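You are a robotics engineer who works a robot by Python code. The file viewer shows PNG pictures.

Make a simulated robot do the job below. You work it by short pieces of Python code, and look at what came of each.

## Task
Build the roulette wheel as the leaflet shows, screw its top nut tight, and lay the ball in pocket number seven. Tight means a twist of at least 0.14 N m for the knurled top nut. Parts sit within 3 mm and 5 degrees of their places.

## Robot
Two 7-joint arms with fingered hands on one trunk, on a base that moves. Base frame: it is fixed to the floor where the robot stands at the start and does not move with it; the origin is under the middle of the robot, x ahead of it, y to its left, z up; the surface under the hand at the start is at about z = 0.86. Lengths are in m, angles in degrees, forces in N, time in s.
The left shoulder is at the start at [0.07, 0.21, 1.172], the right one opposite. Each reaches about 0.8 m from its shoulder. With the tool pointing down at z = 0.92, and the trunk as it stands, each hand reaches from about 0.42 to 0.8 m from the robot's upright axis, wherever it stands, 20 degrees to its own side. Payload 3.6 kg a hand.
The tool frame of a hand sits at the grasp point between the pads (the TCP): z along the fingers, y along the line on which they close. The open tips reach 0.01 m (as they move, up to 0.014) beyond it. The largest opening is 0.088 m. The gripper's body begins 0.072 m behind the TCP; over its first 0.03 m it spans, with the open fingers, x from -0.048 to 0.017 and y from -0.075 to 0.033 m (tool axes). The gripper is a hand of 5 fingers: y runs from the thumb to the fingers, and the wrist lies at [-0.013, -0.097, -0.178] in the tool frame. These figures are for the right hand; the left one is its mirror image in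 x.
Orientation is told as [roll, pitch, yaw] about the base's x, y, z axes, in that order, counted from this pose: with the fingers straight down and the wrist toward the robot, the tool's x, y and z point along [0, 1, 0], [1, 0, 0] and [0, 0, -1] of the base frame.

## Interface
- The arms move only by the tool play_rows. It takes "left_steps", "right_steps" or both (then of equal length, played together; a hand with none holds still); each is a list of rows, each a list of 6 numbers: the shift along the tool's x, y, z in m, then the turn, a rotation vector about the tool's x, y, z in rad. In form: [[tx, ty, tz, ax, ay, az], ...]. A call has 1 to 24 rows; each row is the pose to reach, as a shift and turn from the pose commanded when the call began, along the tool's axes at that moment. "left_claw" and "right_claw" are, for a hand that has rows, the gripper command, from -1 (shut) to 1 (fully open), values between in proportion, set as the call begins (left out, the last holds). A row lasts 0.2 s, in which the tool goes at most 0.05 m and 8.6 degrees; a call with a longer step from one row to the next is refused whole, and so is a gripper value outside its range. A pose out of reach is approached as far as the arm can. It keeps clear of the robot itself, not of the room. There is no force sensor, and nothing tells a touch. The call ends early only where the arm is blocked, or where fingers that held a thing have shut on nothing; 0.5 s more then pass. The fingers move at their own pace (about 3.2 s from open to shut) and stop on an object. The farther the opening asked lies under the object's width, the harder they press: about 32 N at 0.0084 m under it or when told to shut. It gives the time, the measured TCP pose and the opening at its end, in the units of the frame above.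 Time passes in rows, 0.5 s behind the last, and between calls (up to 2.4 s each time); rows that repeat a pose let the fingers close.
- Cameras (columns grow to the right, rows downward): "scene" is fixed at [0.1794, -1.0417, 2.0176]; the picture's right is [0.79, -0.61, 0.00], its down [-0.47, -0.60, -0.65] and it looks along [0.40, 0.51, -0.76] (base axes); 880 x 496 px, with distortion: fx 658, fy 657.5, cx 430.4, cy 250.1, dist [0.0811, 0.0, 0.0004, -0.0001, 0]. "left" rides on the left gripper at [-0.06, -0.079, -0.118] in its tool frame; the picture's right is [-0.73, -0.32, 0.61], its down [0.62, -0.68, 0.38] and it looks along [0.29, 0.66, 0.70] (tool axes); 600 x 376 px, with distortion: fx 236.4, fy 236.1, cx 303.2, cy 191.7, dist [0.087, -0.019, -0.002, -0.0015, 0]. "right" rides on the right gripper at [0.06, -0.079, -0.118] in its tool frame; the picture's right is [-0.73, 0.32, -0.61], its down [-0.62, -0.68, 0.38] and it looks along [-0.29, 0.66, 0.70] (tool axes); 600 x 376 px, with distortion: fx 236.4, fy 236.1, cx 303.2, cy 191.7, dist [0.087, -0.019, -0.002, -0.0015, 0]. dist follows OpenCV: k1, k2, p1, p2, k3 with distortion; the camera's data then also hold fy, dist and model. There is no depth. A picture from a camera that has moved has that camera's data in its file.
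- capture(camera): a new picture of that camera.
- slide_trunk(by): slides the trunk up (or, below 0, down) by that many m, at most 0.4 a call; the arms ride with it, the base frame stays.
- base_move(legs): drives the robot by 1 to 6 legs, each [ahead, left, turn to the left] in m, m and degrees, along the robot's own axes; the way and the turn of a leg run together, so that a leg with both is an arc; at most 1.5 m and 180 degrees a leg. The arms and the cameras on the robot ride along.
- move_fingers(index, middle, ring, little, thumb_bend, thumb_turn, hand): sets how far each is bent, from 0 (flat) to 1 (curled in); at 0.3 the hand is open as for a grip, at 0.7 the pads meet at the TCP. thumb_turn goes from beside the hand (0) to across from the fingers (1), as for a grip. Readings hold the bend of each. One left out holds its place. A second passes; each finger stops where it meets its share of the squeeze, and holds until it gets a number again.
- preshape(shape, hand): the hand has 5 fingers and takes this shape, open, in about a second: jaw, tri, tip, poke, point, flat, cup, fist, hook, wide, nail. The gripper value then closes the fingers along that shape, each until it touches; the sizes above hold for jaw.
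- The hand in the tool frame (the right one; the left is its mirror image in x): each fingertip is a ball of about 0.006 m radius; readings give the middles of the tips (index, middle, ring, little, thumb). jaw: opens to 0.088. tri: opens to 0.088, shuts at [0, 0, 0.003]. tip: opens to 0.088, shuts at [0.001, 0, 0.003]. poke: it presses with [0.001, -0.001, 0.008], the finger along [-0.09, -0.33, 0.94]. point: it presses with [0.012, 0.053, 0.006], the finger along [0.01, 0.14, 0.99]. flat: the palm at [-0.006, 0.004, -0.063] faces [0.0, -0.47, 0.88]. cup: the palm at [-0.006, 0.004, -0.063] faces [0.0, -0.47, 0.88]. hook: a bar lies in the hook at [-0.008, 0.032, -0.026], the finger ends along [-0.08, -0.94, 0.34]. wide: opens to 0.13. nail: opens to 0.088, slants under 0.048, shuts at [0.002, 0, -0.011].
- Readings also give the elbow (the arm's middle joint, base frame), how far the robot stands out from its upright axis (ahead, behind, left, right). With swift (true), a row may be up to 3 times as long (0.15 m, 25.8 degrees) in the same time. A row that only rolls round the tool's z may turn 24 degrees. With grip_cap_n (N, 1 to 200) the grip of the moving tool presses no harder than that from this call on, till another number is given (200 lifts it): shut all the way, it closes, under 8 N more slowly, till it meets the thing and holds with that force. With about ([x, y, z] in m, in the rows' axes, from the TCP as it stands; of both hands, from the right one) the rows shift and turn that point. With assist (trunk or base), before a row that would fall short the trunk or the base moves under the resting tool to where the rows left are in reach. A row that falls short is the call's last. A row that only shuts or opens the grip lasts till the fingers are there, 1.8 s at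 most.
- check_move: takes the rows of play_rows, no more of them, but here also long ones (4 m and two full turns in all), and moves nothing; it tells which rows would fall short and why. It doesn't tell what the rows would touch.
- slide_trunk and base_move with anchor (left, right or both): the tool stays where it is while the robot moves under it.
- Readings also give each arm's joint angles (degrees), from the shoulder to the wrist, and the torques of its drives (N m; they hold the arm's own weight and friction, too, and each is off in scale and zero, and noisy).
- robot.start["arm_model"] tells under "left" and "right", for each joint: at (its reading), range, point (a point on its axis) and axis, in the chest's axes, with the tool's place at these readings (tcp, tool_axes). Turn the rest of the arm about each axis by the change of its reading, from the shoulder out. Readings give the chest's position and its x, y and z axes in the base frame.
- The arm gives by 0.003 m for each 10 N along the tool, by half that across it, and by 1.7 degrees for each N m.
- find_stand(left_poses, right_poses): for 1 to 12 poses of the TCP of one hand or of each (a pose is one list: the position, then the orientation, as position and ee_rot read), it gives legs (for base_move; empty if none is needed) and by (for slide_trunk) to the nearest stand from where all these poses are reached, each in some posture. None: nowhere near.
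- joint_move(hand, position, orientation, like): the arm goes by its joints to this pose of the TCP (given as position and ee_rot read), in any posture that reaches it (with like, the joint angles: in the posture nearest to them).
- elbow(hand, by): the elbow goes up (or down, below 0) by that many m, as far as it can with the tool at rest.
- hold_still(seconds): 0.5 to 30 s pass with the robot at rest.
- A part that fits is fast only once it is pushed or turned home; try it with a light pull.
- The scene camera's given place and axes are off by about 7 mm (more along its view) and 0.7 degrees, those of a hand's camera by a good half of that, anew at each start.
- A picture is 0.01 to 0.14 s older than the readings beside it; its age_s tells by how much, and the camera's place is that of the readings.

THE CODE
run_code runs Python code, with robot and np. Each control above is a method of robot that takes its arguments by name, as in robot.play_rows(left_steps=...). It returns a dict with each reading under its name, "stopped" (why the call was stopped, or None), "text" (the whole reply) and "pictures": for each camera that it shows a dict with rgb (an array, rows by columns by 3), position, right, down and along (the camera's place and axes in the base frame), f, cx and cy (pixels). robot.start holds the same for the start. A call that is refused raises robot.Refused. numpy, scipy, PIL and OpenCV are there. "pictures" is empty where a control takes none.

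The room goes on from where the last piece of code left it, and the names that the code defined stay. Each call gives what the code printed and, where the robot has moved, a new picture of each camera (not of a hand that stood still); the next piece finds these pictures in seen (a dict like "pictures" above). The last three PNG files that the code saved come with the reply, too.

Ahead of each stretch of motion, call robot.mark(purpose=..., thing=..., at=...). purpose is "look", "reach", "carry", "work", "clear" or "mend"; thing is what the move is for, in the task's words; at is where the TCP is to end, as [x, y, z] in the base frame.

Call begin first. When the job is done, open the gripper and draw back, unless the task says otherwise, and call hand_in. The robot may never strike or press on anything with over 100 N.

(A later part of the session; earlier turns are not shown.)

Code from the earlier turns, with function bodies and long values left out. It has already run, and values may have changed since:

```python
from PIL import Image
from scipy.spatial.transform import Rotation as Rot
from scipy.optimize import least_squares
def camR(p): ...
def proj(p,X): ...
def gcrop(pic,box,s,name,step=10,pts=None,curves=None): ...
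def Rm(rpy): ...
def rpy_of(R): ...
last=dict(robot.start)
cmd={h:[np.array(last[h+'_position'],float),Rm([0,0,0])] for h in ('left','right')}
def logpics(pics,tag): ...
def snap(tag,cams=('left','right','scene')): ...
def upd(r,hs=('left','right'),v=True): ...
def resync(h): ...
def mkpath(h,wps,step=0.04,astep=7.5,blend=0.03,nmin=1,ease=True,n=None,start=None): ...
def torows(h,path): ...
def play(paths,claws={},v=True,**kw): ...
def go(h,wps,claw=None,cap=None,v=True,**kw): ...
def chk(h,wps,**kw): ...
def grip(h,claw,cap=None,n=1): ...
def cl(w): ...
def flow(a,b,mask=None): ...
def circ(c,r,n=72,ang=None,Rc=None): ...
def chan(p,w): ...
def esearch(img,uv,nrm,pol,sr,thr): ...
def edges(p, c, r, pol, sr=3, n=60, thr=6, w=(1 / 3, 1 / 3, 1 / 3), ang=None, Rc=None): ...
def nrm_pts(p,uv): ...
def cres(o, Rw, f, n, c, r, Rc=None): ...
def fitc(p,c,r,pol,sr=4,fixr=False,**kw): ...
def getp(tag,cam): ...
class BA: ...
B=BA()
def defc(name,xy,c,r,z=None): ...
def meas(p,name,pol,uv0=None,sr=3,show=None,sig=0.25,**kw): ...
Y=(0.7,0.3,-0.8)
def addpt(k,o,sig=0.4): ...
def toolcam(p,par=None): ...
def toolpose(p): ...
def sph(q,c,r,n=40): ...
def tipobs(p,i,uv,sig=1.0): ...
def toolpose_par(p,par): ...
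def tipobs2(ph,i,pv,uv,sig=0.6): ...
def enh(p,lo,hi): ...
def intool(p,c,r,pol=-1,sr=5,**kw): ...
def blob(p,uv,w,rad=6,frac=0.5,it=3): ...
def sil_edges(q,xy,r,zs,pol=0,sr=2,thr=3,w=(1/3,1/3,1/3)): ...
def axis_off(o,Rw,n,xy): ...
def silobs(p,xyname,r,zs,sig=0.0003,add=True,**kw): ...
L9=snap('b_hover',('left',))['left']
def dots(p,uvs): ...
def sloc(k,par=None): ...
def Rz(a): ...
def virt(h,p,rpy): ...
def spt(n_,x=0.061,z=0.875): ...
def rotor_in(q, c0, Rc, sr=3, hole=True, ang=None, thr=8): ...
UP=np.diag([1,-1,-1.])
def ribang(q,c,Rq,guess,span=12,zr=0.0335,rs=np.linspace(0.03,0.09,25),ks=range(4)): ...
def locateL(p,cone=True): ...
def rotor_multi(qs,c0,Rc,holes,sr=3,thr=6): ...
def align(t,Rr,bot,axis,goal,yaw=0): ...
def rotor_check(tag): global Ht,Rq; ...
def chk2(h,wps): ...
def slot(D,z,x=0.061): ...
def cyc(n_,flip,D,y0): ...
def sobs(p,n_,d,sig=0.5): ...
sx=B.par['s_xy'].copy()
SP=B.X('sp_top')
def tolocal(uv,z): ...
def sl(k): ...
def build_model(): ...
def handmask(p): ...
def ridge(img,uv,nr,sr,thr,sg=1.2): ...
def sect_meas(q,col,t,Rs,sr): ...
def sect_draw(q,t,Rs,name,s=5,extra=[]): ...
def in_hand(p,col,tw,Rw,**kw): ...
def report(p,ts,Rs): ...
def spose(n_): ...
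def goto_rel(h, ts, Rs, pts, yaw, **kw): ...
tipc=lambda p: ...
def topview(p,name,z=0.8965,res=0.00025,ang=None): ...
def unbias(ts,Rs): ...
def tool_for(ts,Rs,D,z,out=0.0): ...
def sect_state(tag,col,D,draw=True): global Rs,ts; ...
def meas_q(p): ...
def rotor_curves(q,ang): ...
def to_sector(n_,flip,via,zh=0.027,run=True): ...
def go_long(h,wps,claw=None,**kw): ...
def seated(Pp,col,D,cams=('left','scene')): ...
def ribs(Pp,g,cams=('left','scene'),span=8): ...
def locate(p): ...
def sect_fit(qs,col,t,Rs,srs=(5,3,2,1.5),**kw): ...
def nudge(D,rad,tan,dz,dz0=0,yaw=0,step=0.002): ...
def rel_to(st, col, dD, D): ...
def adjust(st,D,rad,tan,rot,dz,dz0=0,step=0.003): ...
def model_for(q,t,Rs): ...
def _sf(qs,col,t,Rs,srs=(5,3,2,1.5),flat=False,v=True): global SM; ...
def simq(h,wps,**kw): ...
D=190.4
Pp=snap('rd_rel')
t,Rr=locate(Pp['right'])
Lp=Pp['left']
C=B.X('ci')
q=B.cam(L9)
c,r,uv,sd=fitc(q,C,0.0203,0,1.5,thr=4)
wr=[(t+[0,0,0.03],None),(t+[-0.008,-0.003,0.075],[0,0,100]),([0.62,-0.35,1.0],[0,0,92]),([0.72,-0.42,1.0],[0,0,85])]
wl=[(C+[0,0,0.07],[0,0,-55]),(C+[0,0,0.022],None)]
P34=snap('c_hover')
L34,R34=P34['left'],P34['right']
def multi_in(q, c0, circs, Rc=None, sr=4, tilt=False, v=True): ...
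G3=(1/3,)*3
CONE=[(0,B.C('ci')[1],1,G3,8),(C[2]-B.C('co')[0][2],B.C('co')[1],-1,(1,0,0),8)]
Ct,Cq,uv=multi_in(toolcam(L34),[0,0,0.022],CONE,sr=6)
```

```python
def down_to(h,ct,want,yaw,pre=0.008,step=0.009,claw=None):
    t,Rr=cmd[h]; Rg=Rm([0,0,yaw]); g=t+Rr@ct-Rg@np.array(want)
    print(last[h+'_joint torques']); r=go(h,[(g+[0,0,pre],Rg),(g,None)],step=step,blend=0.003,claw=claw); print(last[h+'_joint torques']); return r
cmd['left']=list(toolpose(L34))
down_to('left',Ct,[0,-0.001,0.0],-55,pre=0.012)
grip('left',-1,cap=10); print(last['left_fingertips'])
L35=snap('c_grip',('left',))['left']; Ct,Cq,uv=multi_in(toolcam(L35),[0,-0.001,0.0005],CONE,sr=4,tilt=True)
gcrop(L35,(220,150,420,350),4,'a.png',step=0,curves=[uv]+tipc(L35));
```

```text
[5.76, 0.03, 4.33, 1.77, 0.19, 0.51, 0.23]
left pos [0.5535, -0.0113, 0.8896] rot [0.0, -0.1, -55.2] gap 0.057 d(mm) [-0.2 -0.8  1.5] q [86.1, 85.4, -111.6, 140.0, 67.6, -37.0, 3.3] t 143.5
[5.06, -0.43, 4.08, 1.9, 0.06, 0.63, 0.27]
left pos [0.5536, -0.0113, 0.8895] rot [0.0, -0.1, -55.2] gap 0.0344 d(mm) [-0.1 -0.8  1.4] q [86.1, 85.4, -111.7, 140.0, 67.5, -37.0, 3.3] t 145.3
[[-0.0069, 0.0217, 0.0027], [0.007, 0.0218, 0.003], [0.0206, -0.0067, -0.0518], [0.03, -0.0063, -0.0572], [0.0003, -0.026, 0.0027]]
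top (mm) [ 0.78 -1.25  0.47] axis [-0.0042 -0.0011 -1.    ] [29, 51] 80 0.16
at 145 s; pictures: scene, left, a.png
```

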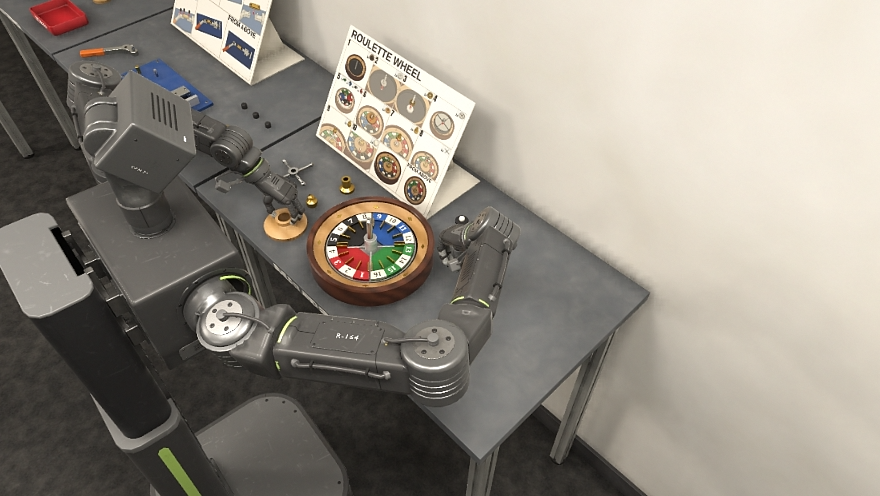

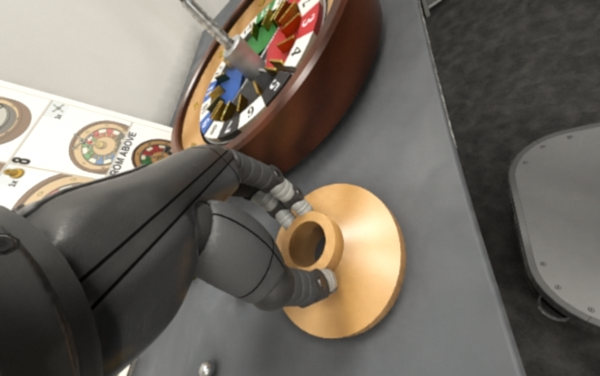

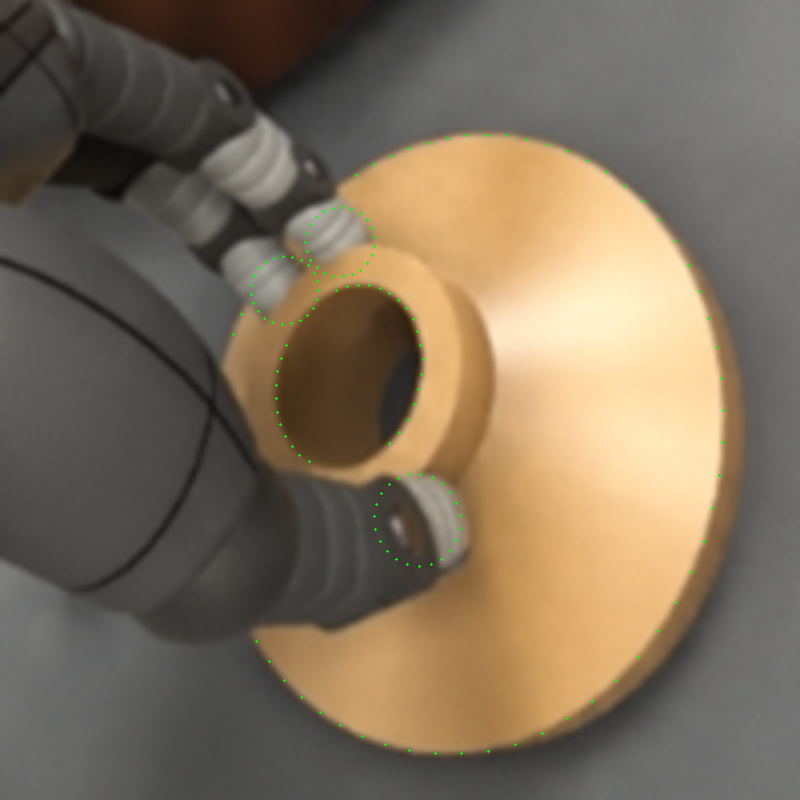

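```python
p0=cmd['left'][0]; tg=np.r_[sx,0]-Rm([0,0,-55])@np.r_[Ct[:2],0]
robot.mark(purpose='carry',thing='wooden cone',at=[0.658,-0.213,0.935])
go_long('left',[([p0[0]+0.004,p0[1],0.93],None),([0.60,-0.04,1.01],None),([tg[0],tg[1],1.058],None),([tg[0],tg[1],0.974],None)],step=0.028,blend=0.018)
def held_state(tag,circs,hgt,tilt=True,sr=4,box=(220,150,420,350),s=5):
    global Ct,Cq
    Pp=snap(tag); Lp=Pp['left']; t,Rr=locate(Lp); Ct,Cq,uv=multi_in(toolcam(Lp),Ct,circs,Rc=Cq if tilt else UP,sr=sr,tilt=tilt)
    top=t+Rr@Ct; ax=Rr@Cq[:,2]; bot=top-ax*hgt
    print('top off',((top[:2]-sx)*1000).round(2),'bottom off',((bot[:2]-sx)*1000).round(2),'top z',top[2].round(4),'axis',ax)
    gcrop(Lp,box,s,'a.png',step=0,curves=[uv,proj(B.cam(Lp),circ(SP,0.0035,16))])
    Rp=Pp['right']; locate(Rp); q=B.cam(Rp)
    gcrop(Rp,(215,0,355,130),7,'b.png',step=0,curves=[proj(q,circ(top-ax*c[0],c[1],36,Rc=Rr@Cq)) for c in circs])
    return dict(P=Pp,t=t,R=Rr,top=top,ax=ax,bot=bot)
hs=held_state('c_over',CONE,0.0295)
```

```text
17 every row is in reach
left pos [0.657, -0.2152, 0.9753] rot [0.0, -0.1, -55.2] gap 0.0337 d(mm) [-0.8 -0.8  1.3] q [96.5, 37.4, -100.6, 121.0, 69.4, -49.8, 36.9] t 149.3
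located [ 0.6566 -0.215   0.975 ] [ -0.07   0.17 -55.  ] vs cmd [-1.2 -0.6  1. ] 63 0.16
top (mm) [ 0.62 -1.11  0.44] axis [-0.0237 -0.0003 -0.9997] [25, 44] 62 0.17
top off [-1.24 -0.83] bottom off [-0.74 -0.39] top z 0.9746 axis [-0.0168 -0.015   0.9997]
located [ 0.7198 -0.4213  0.9993] [ 0.01  0.15 85.24] vs cmd [-0.2 -1.3 -0.7] 88 0.2
at 149 s; pictures: scene, left, a.png, b.png
```

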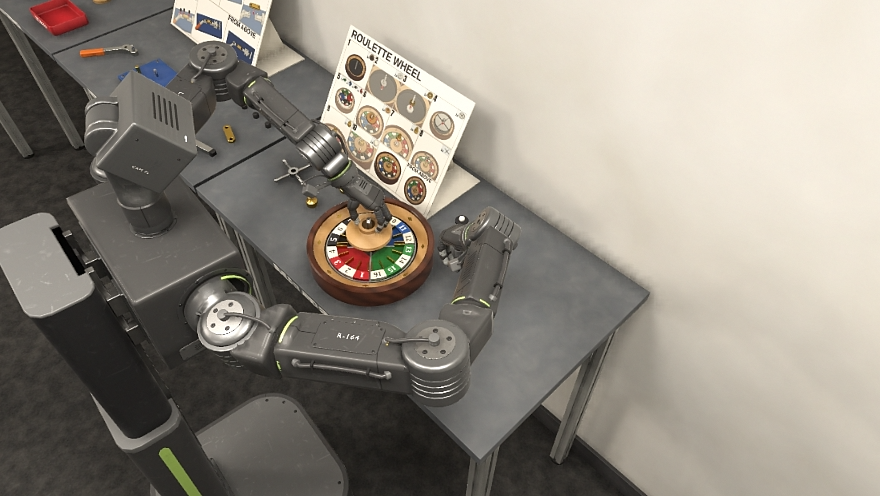

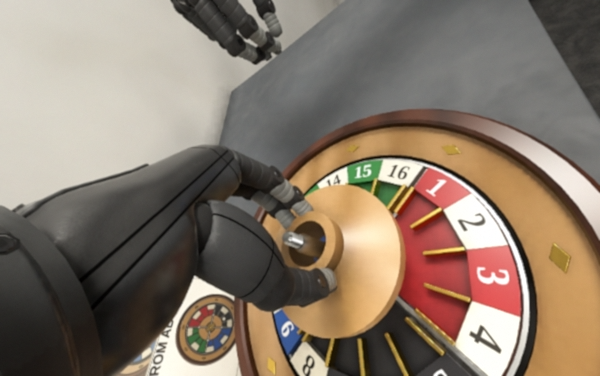

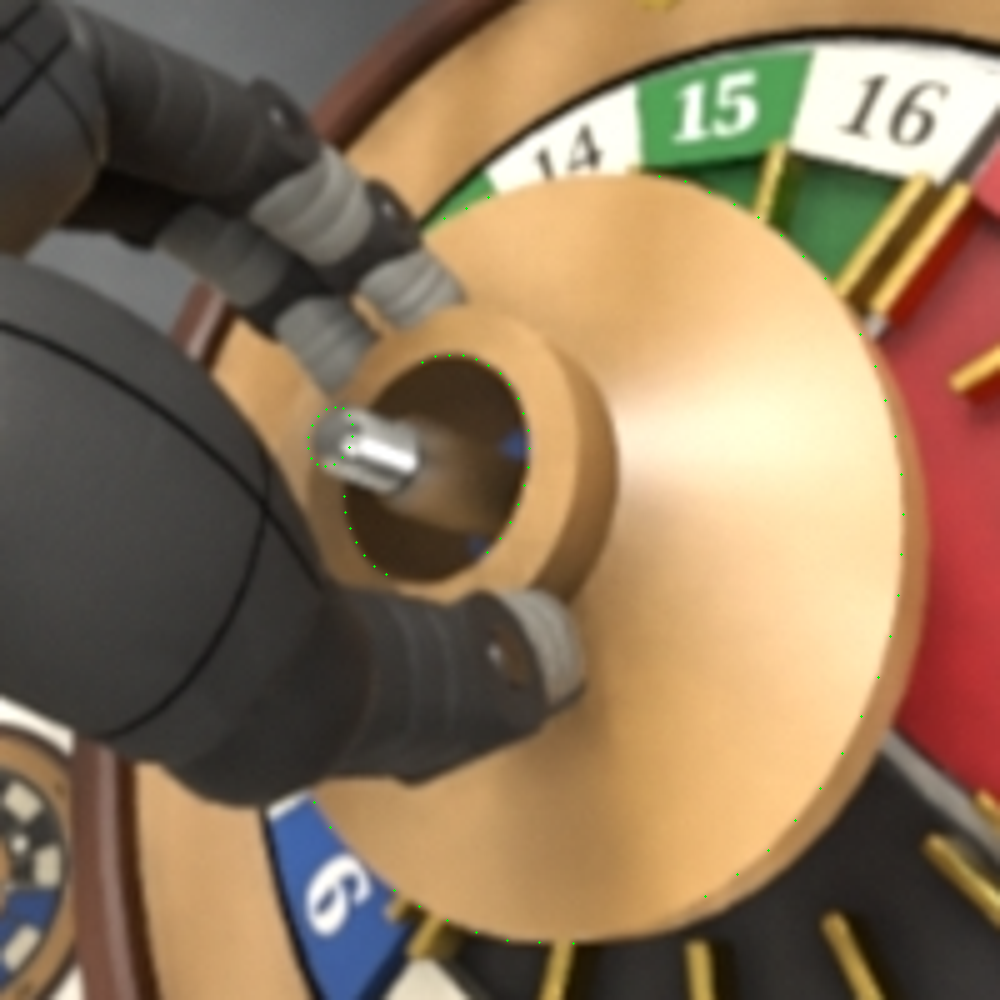

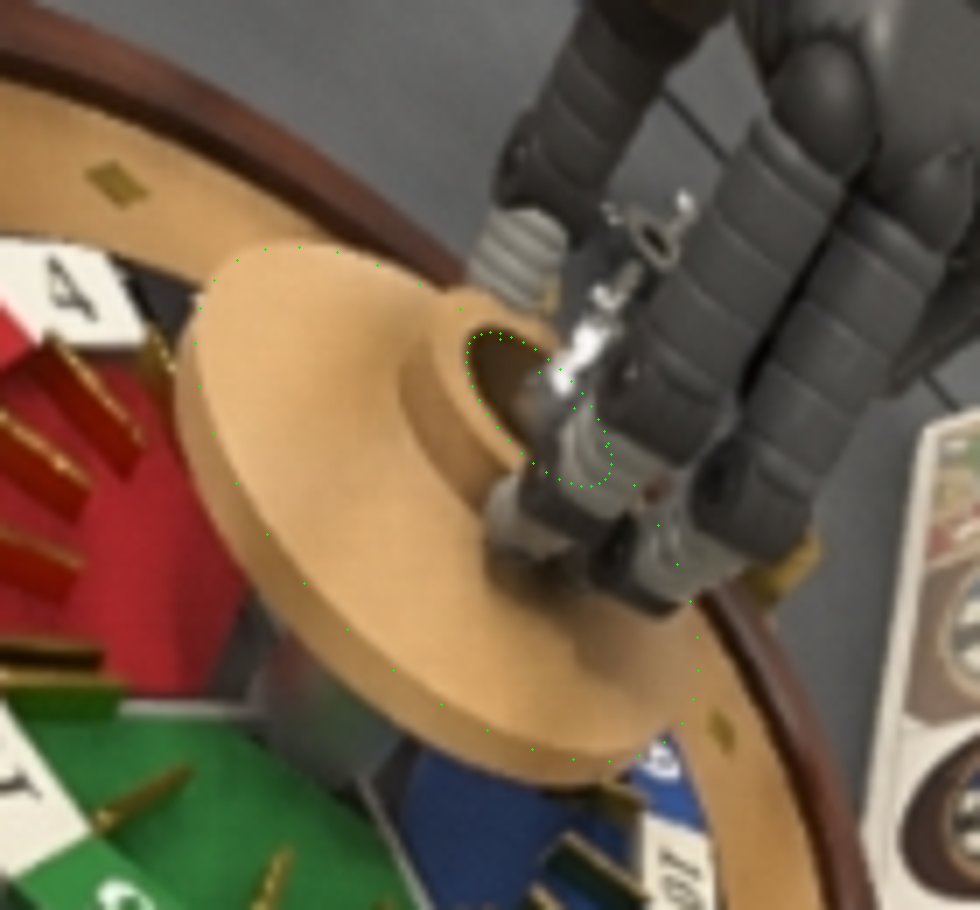

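```python
def adj_l(hs,dxy,tiltfrac,z1,z2,step=0.008,yaw=0):
    dR=Rz(np.radians(yaw))@Rot.from_rotvec(np.cross(hs['ax'],[0,0,1])*tiltfrac).as_matrix(); piv=(hs['top']+hs['bot'])/2; v=hs['t']-piv
    p=cmd['left'][0]+dR@v-v+np.r_[dxy,0]*1e-3; Rn=dR@cmd['left'][1]
    print(last['left_joint torques'])
    r=go('left',[(p+[0,0,z1],Rn),(p+[0,0,z2],None)],step=step,astep=3,blend=0.001); print(last['left_joint torques']); return r
adj_l(hs,[0.6,1.0],0.7,-0.008,-0.040)
hs=held_state('c_dn',CONE,0.0295)
```

```text
[12.41, -0.69, 5.79, 0.35, -0.15, 0.54, 0.29]
left pos [0.6589, -0.216, 0.9354] rot [-0.5, -0.2, -55.3] gap 0.0337 d(mm) [ 0.4 -2.8  1.4] q [91.1, 37.2, -102.6, 119.5, 62.9, -47.1, 37.8] t 151.1
[12.82, -0.84, 5.93, 1.15, -0.11, 0.43, 0.27]
located [ 0.6581 -0.2136  0.9342] [ -0.52  -0.11 -55.03] vs cmd [-0.5 -0.4  0.2] 57 0.2
top (mm) [ 0.61 -1.04  0.24] axis [-0.0164  0.0066 -0.9998] [13, 48] 58 0.17
top off [0.3 0.5] bottom off [0.4  0.74] top z 0.934 axis [-0.0035 -0.0081  1.    ]
located [ 0.7198 -0.4214  0.9993] [ 0.01  0.15 85.24] vs cmd [-0.2 -1.4 -0.7] 94 0.2
at 151 s; pictures: scene, left, a.png, b.png
```

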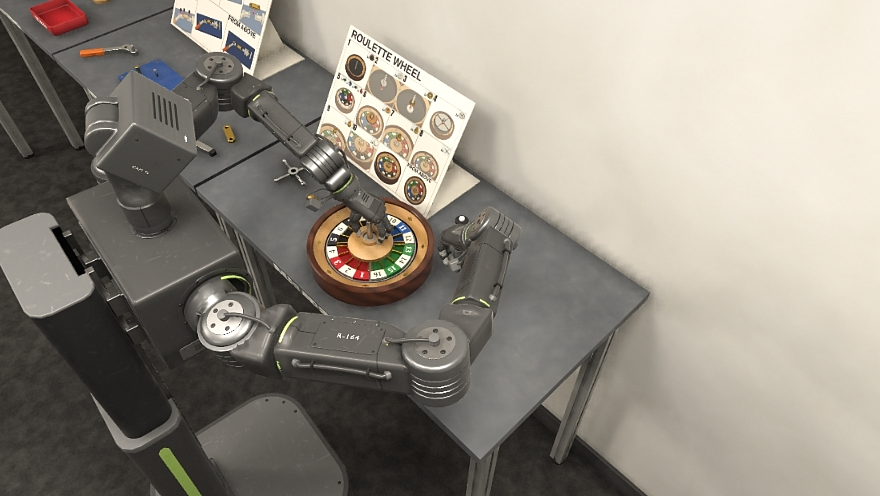

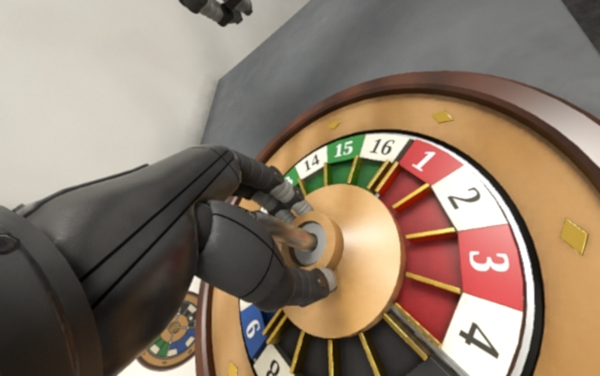

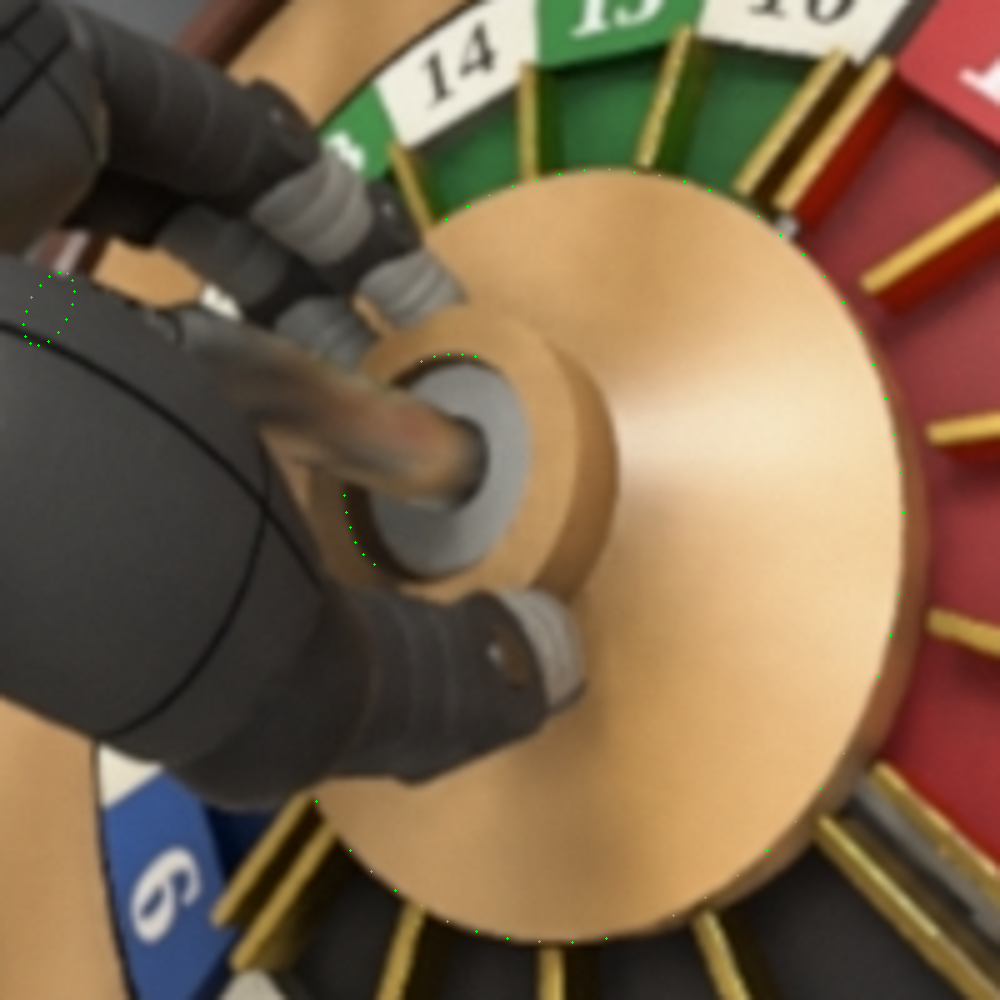

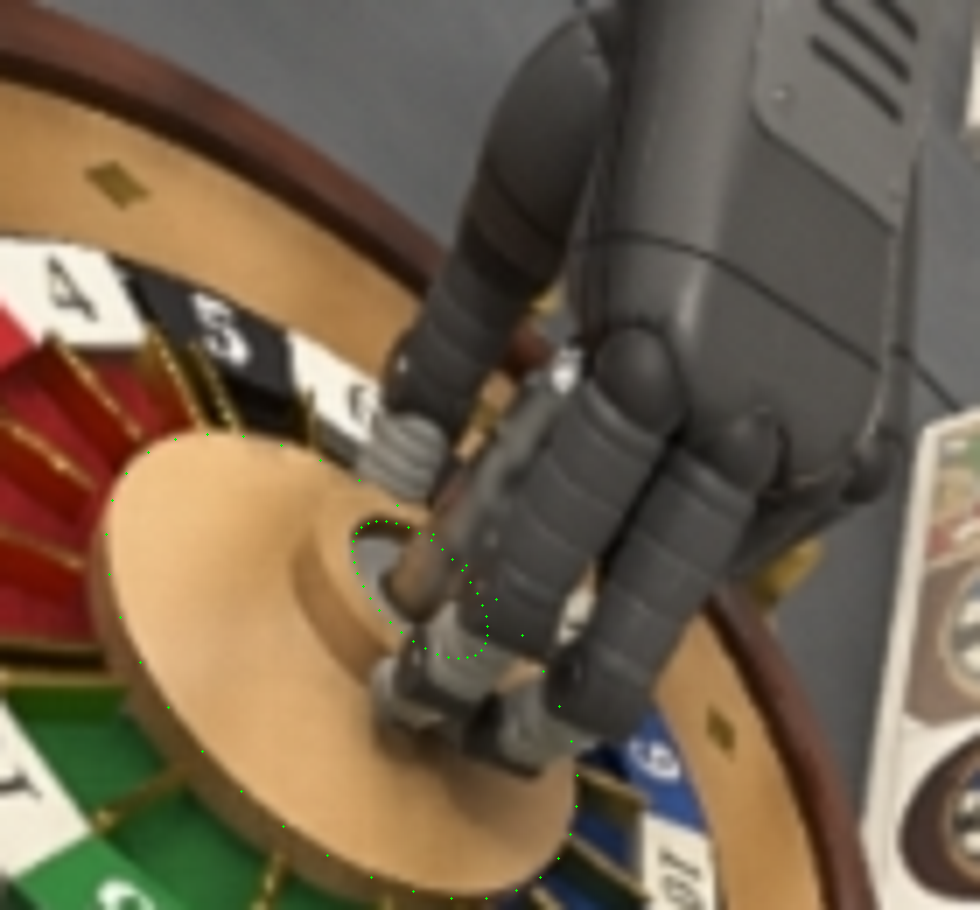

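```python
robot.mark(purpose='clear',thing='wooden cone',at=[0.658,-0.213,1.02])
grip('left',cl(0.052))
hs=held_state('c_rel',CONE[1:],0.0295,sr=6)
cmd['left']=[hs['t'],hs['R']]; t=hs['t']; T=B.X('tur_top'); print(T)
robot.mark(purpose='reach',thing='brass turret',at=T.round(3).tolist())
go_long('left',[([t[0],t[1],1.03],None),(T+[0,0,0.09],[0,0,-55]),(T+[0,0,0.02],None)],claw=cl(0.040),blend=0.025)
P36=snap('t_hover'); L36=P36['left']; q=B.cam(L36)
gcrop(L36,(270,180,390,320),8,'c.png',curves=[proj(q,circ(T,0.0105,24)),proj(q,circ([T[0],T[1],0.859],0.018,36))]);
```

```text
left pos [0.6587, -0.2161, 0.9355] rot [-0.5, -0.1, -55.3] gap 0.0537 d(mm) [ 0.2 -2.9  1.5] q [91.1, 37.1, -102.6, 119.5, 62.9, -47.2, 37.8] t 152.8
located [ 0.6578 -0.2139  0.9343] [ -0.51  -0.1  -55.05] vs cmd [-0.7 -0.6  0.3] 55 0.19
top (mm) [ 0.73 -1.21  4.73] axis [-0.0151  0.0004 -0.9999] [47] 47 0.13
top off [-0.01  0.43] bottom off [0.17 0.5 ] top z 0.9296 axis [-0.006  -0.0025  1.    ]
located [ 0.7198 -0.4213  0.9993] [ 0.02  0.14 85.24] vs cmd [-0.2 -1.3 -0.7] 92 0.2
[0.7327 0.0058 0.8949]
12 every row is in reach
left pos [0.7349, 0.0063, 0.9161] rot [-0.2, -0.1, -54.8] gap 0.039 d(mm) [2.2 0.5 1.2] q [89.8, 62.8, -102.6, 102.0, 101.4, -42.2, -23.0] t 156.0
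at 156 s; pictures: scene, left, a.png, b.png, c.png
```

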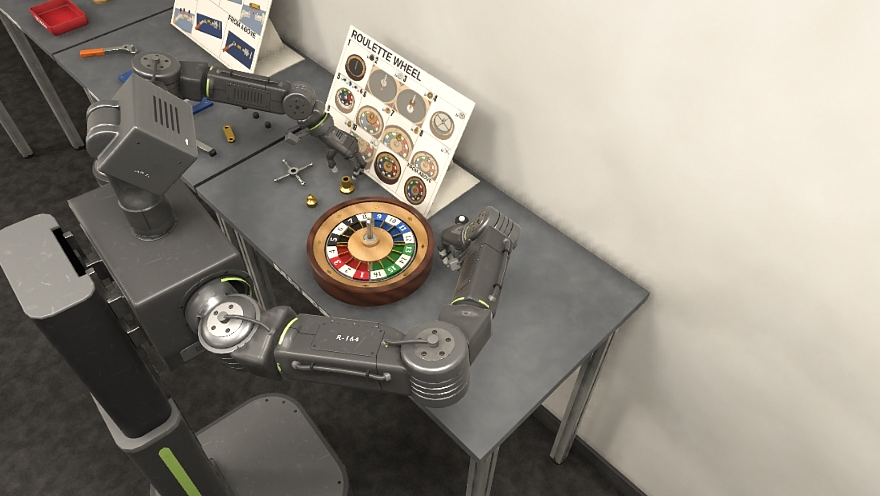

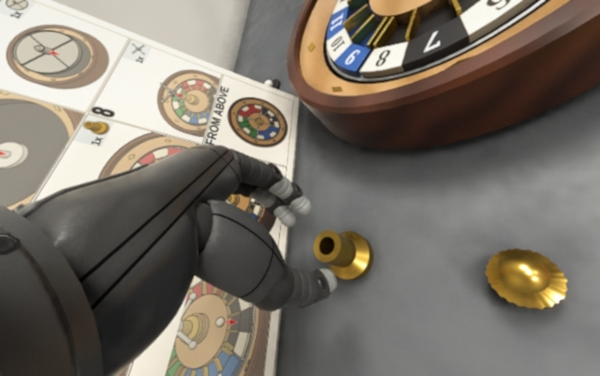

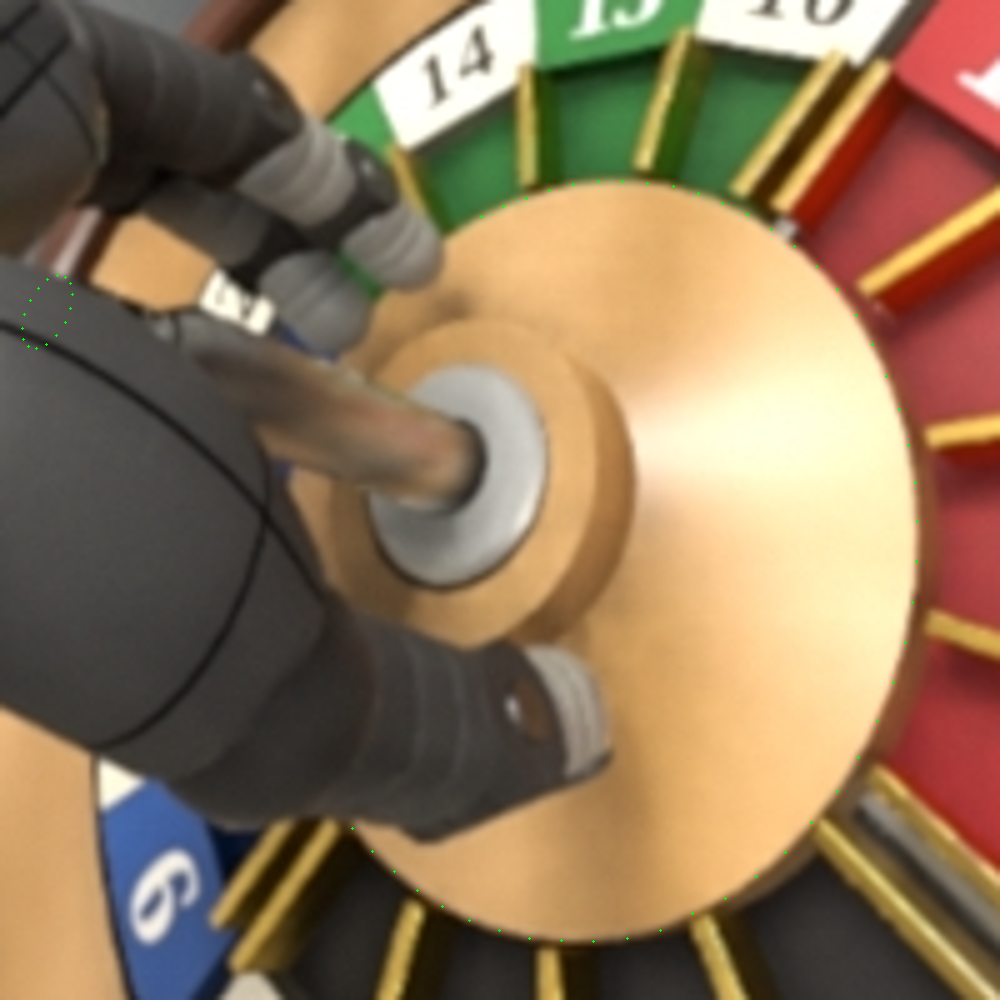

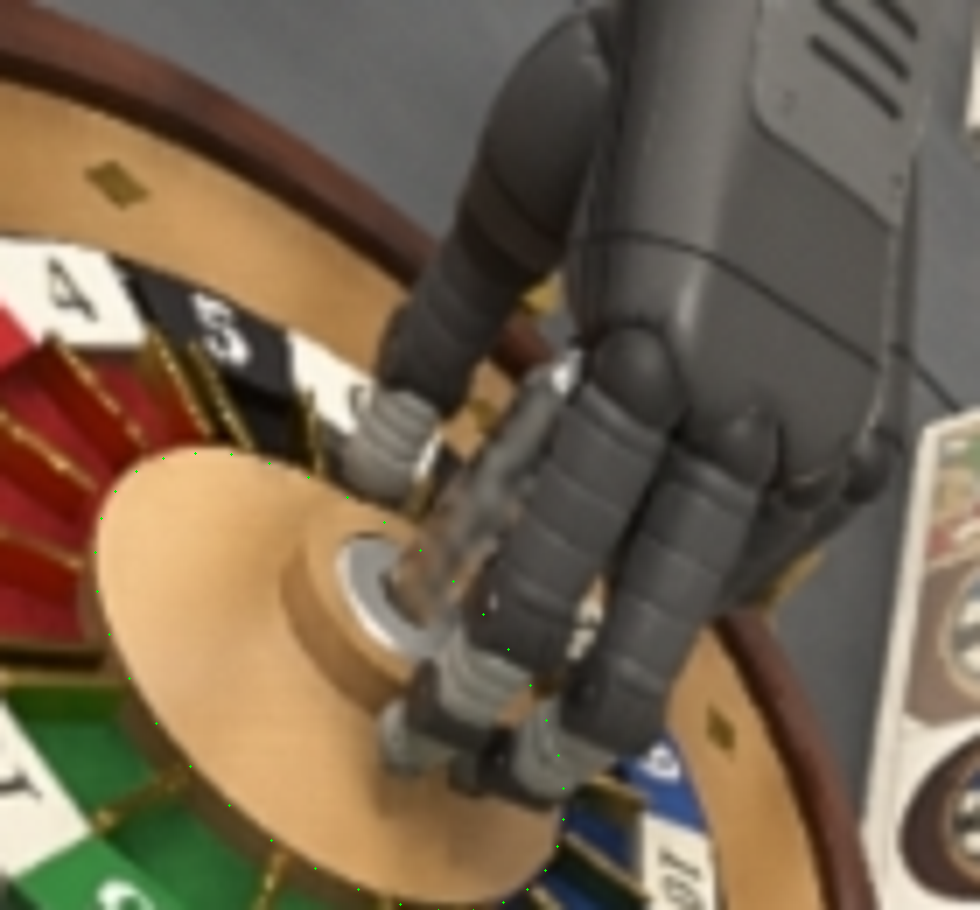

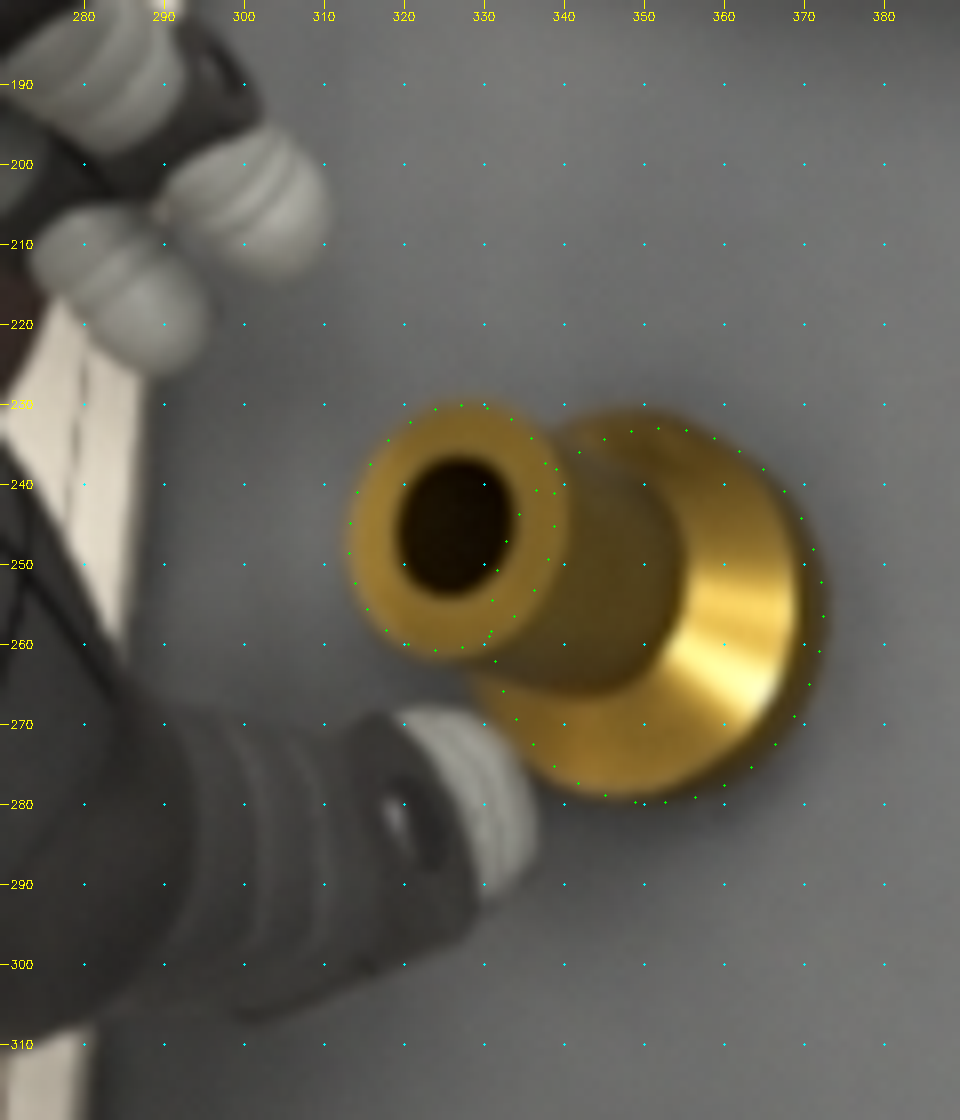

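```python
P=snap('t_h2'); L=P['left']
Image.fromarray(L['rgb']).resize((1200,752),Image.BICUBIC).save('a.png')
t,Rr=toolpose(L36); print(t,rpy_of(Rr), cmd['left'][0], rpy_of(cmd['left'][1]))
print(T)
Tt=np.array([T[0],T[1],0.895]); ct=Rr.T@(Tt-t); print(ct)
q=toolcam(L36)
gcrop(L36,(270,190,390,310),8,'b.png',step=10,curves=[proj(q,circ(ct,0.01125,36)),proj(q,circ(ct,0.0062,24)),proj(q,circ(ct+[0,0,0.036],0.0185,36))])
Image.fromarray(P['scene']['rgb']).resize((1760,992),Image.BICUBIC).save('c.png')
```

```text
[0.7341 0.0075 0.9154] [ -0.3218  -0.1039 -54.6277] [0.7327 0.0058 0.9149] [  0.   0. -55.]
[0.7327 0.0058 0.8949]
[-0.002   0.0005  0.0204]
at 156 s; pictures: a.png, b.png, c.png
```

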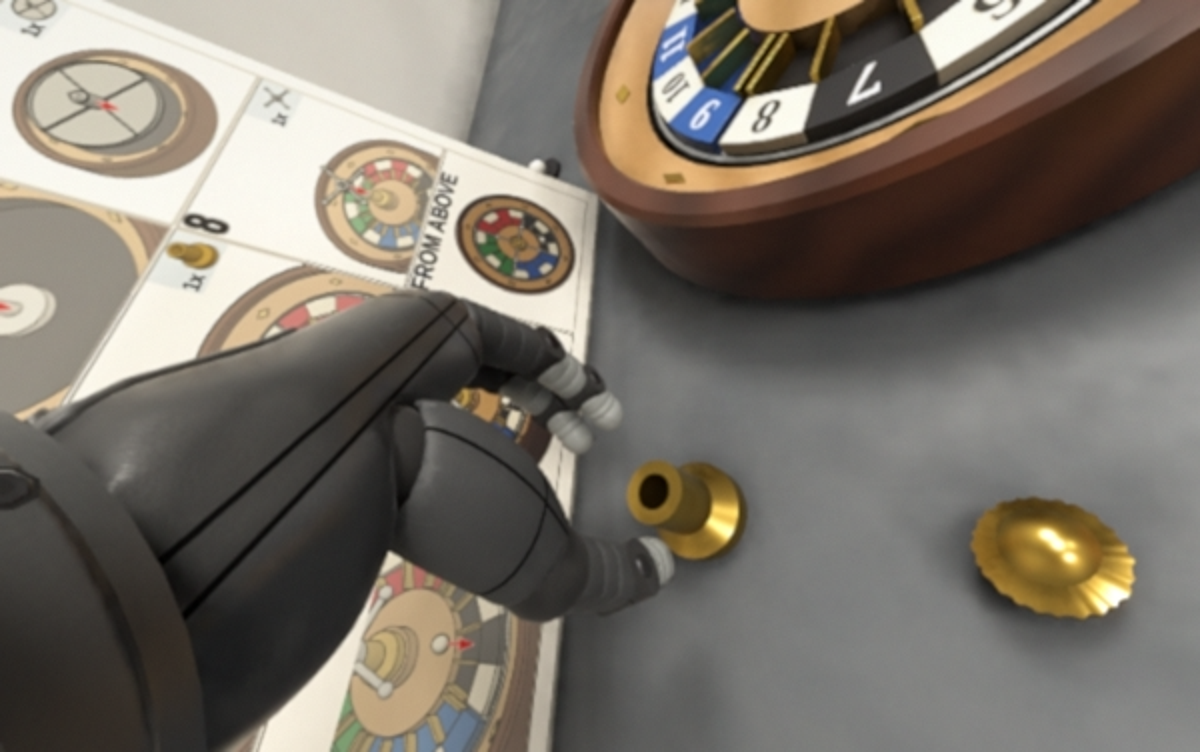

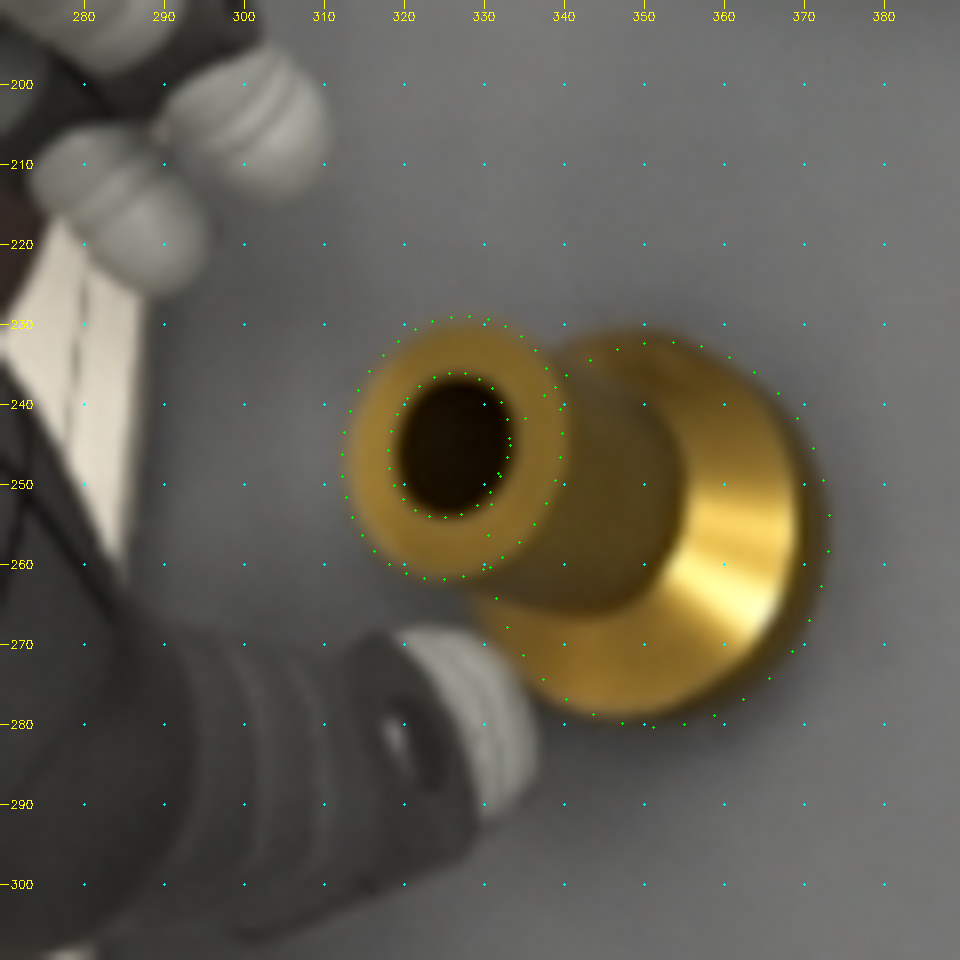

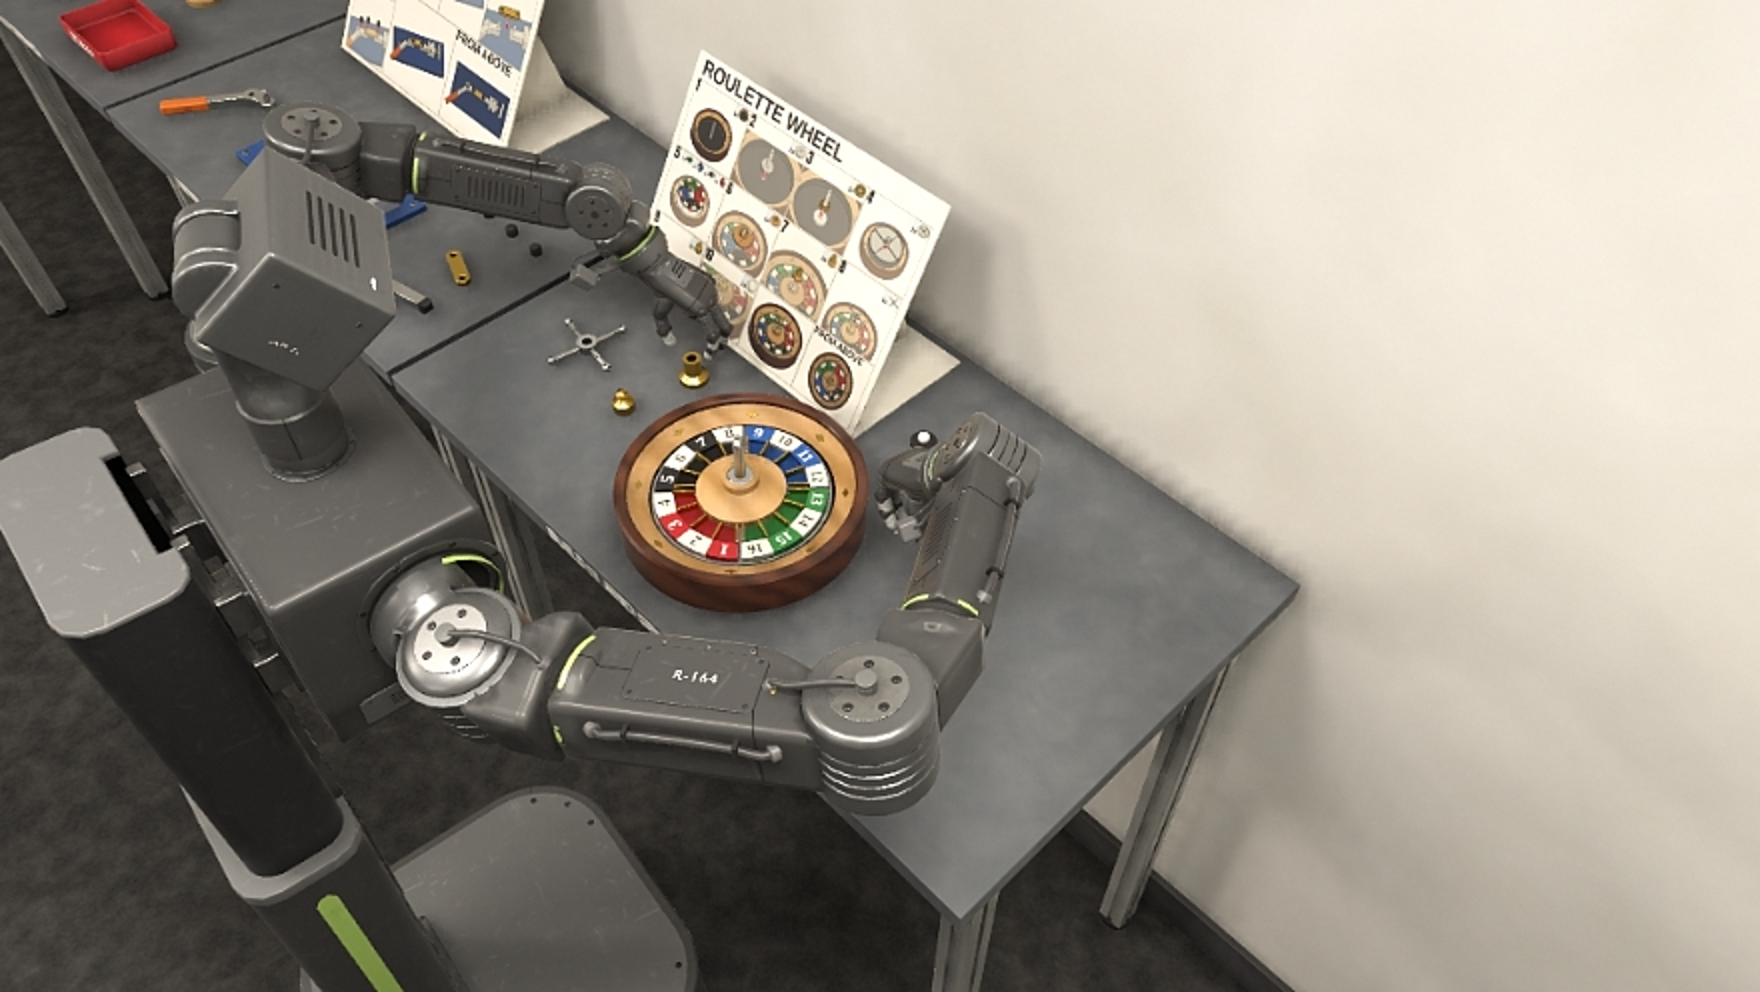

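```python
c1,r1,uv1,s1=fitc(q,ct,0.0060,+1,3); print(c1*1000,r1*1000,len(uv1),s1)
c2,r2,uv2,s2=fitc(q,ct,0.0110,-1,3,w=Y,thr=3); print(c2*1000,r2*1000,len(uv2),s2)
c3,r3,uv3,s3=fitc(q,ct+[0,0,0.031],0.0180,-1,3,w=Y,thr=3); print(c3*1000,r3*1000,len(uv3),s3)
gcrop(L36,(290,210,390,300),10,'b.png',step=10,curves=[uv1,uv2,uv3])
gcrop(L36,(470,230,590,330),8,'a.png',step=10)
print(UP)
```

```text
[-2.4433 -0.0711 20.4205] 6.036969544071773 60 0.07155903719291538
[-2.4609 -0.1738 20.4205] 10.94810130477944 60 0.14212055383370967
[-1.4286  0.9274 51.4205] 18.17268771314546 43 0.23246794375466115
[[ 1.  0.  0.]
 [ 0. -1.  0.]
 [ 0.  0. -1.]]
at 156 s; pictures: b.png, a.png
```

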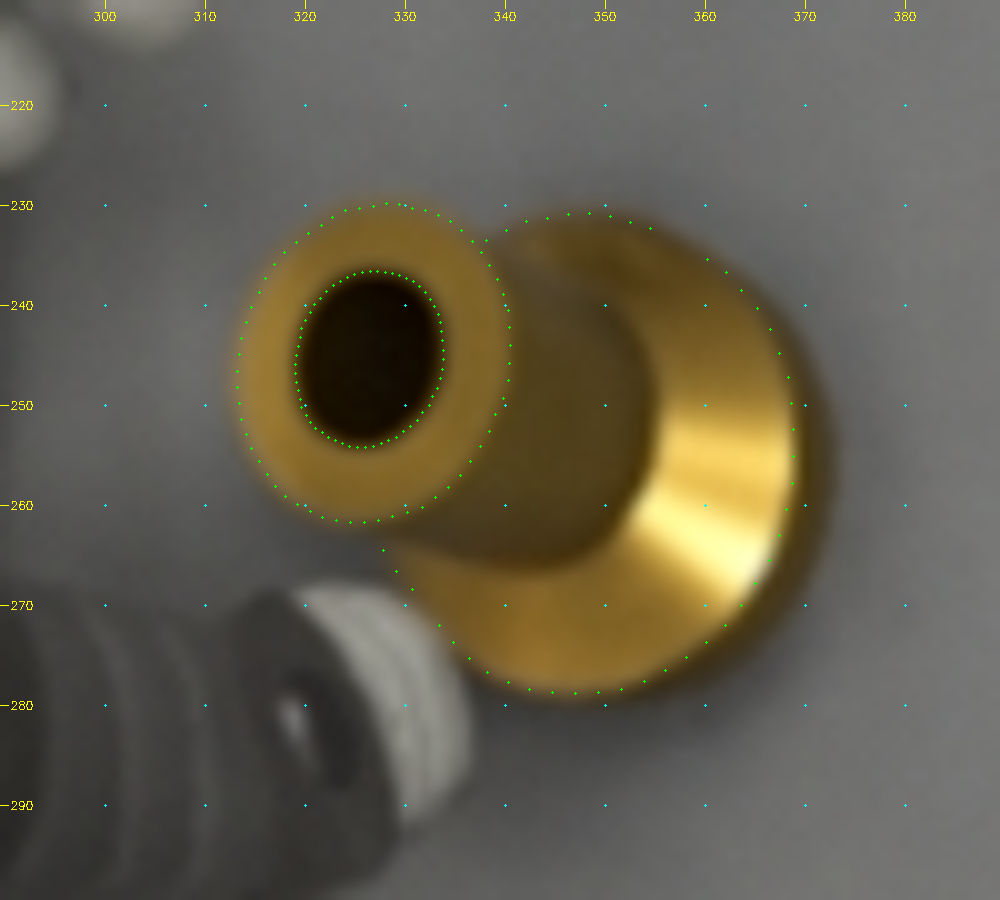

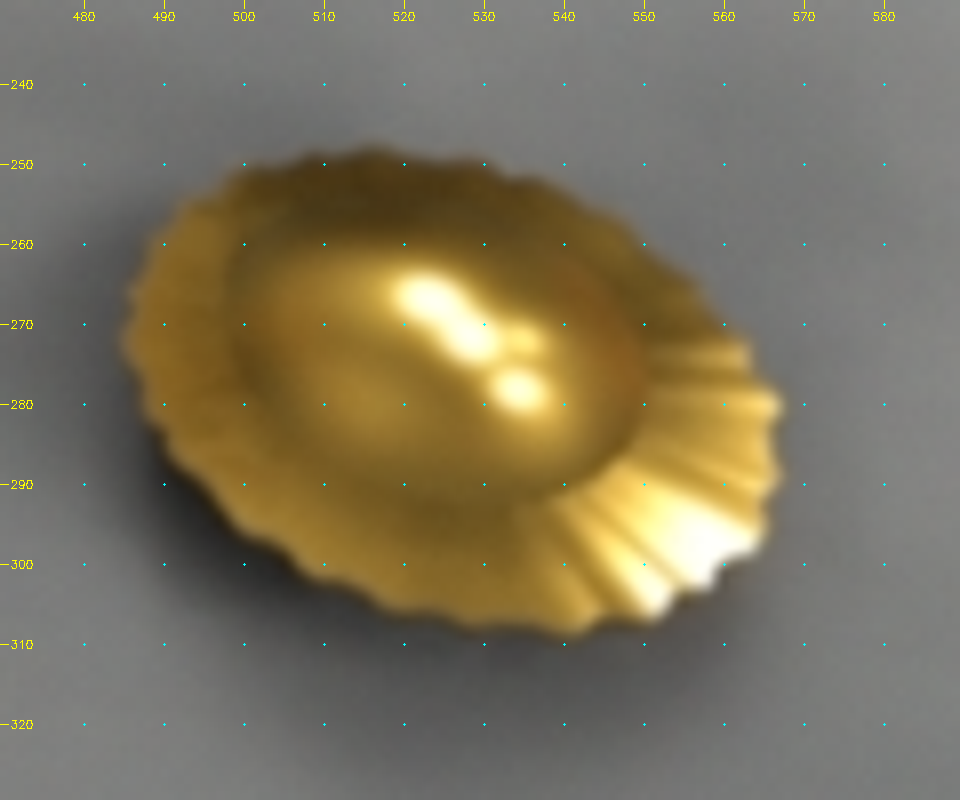

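```python
Ct,uv=intool(L36,c2,0.011,-1,2,w=Y,thr=3)
cmd['left']=list(toolpose(L36))
robot.mark(purpose='reach',thing='brass turret',at=[T[0],T[1],0.889])
down_to('left',Ct,[0,-0.001,-0.0065],-55,pre=0.012)
grip('left',-1,cap=10)
P=snap('t_grip',['left']); L37=P['left']
gcrop(L37,(230,160,390,320),6,'a.png',step=10,curves=[proj(toolcam(L37),circ(np.array([0,-0.001,-0.006]),0.011,36))])
```

```text
in tool (mm) [-2.18  0.19 21.07] 60 0.14
[12.07, -0.28, 5.93, 1.04, 0.32, 0.53, 0.23]
left pos [0.7337, 0.0038, 0.8885] rot [0.2, -0.1, -55.3] gap 0.039 d(mm) [ 0.7 -1.3  0.6] q [86.6, 61.9, -103.4, 101.3, 99.2, -38.9, -23.6] t 157.4
[11.26, 0.32, 6.0, 1.2, 0.22, 0.57, 0.21]
left pos [0.7335, 0.0038, 0.8882] rot [0.2, -0.1, -55.3] gap 0.0135 d(mm) [ 0.5 -1.3  0.3] q [86.5, 61.9, -103.4, 101.3, 99.2, -38.9, -23.6] t 159.3
at 159 s; pictures: scene, left, a.png
```

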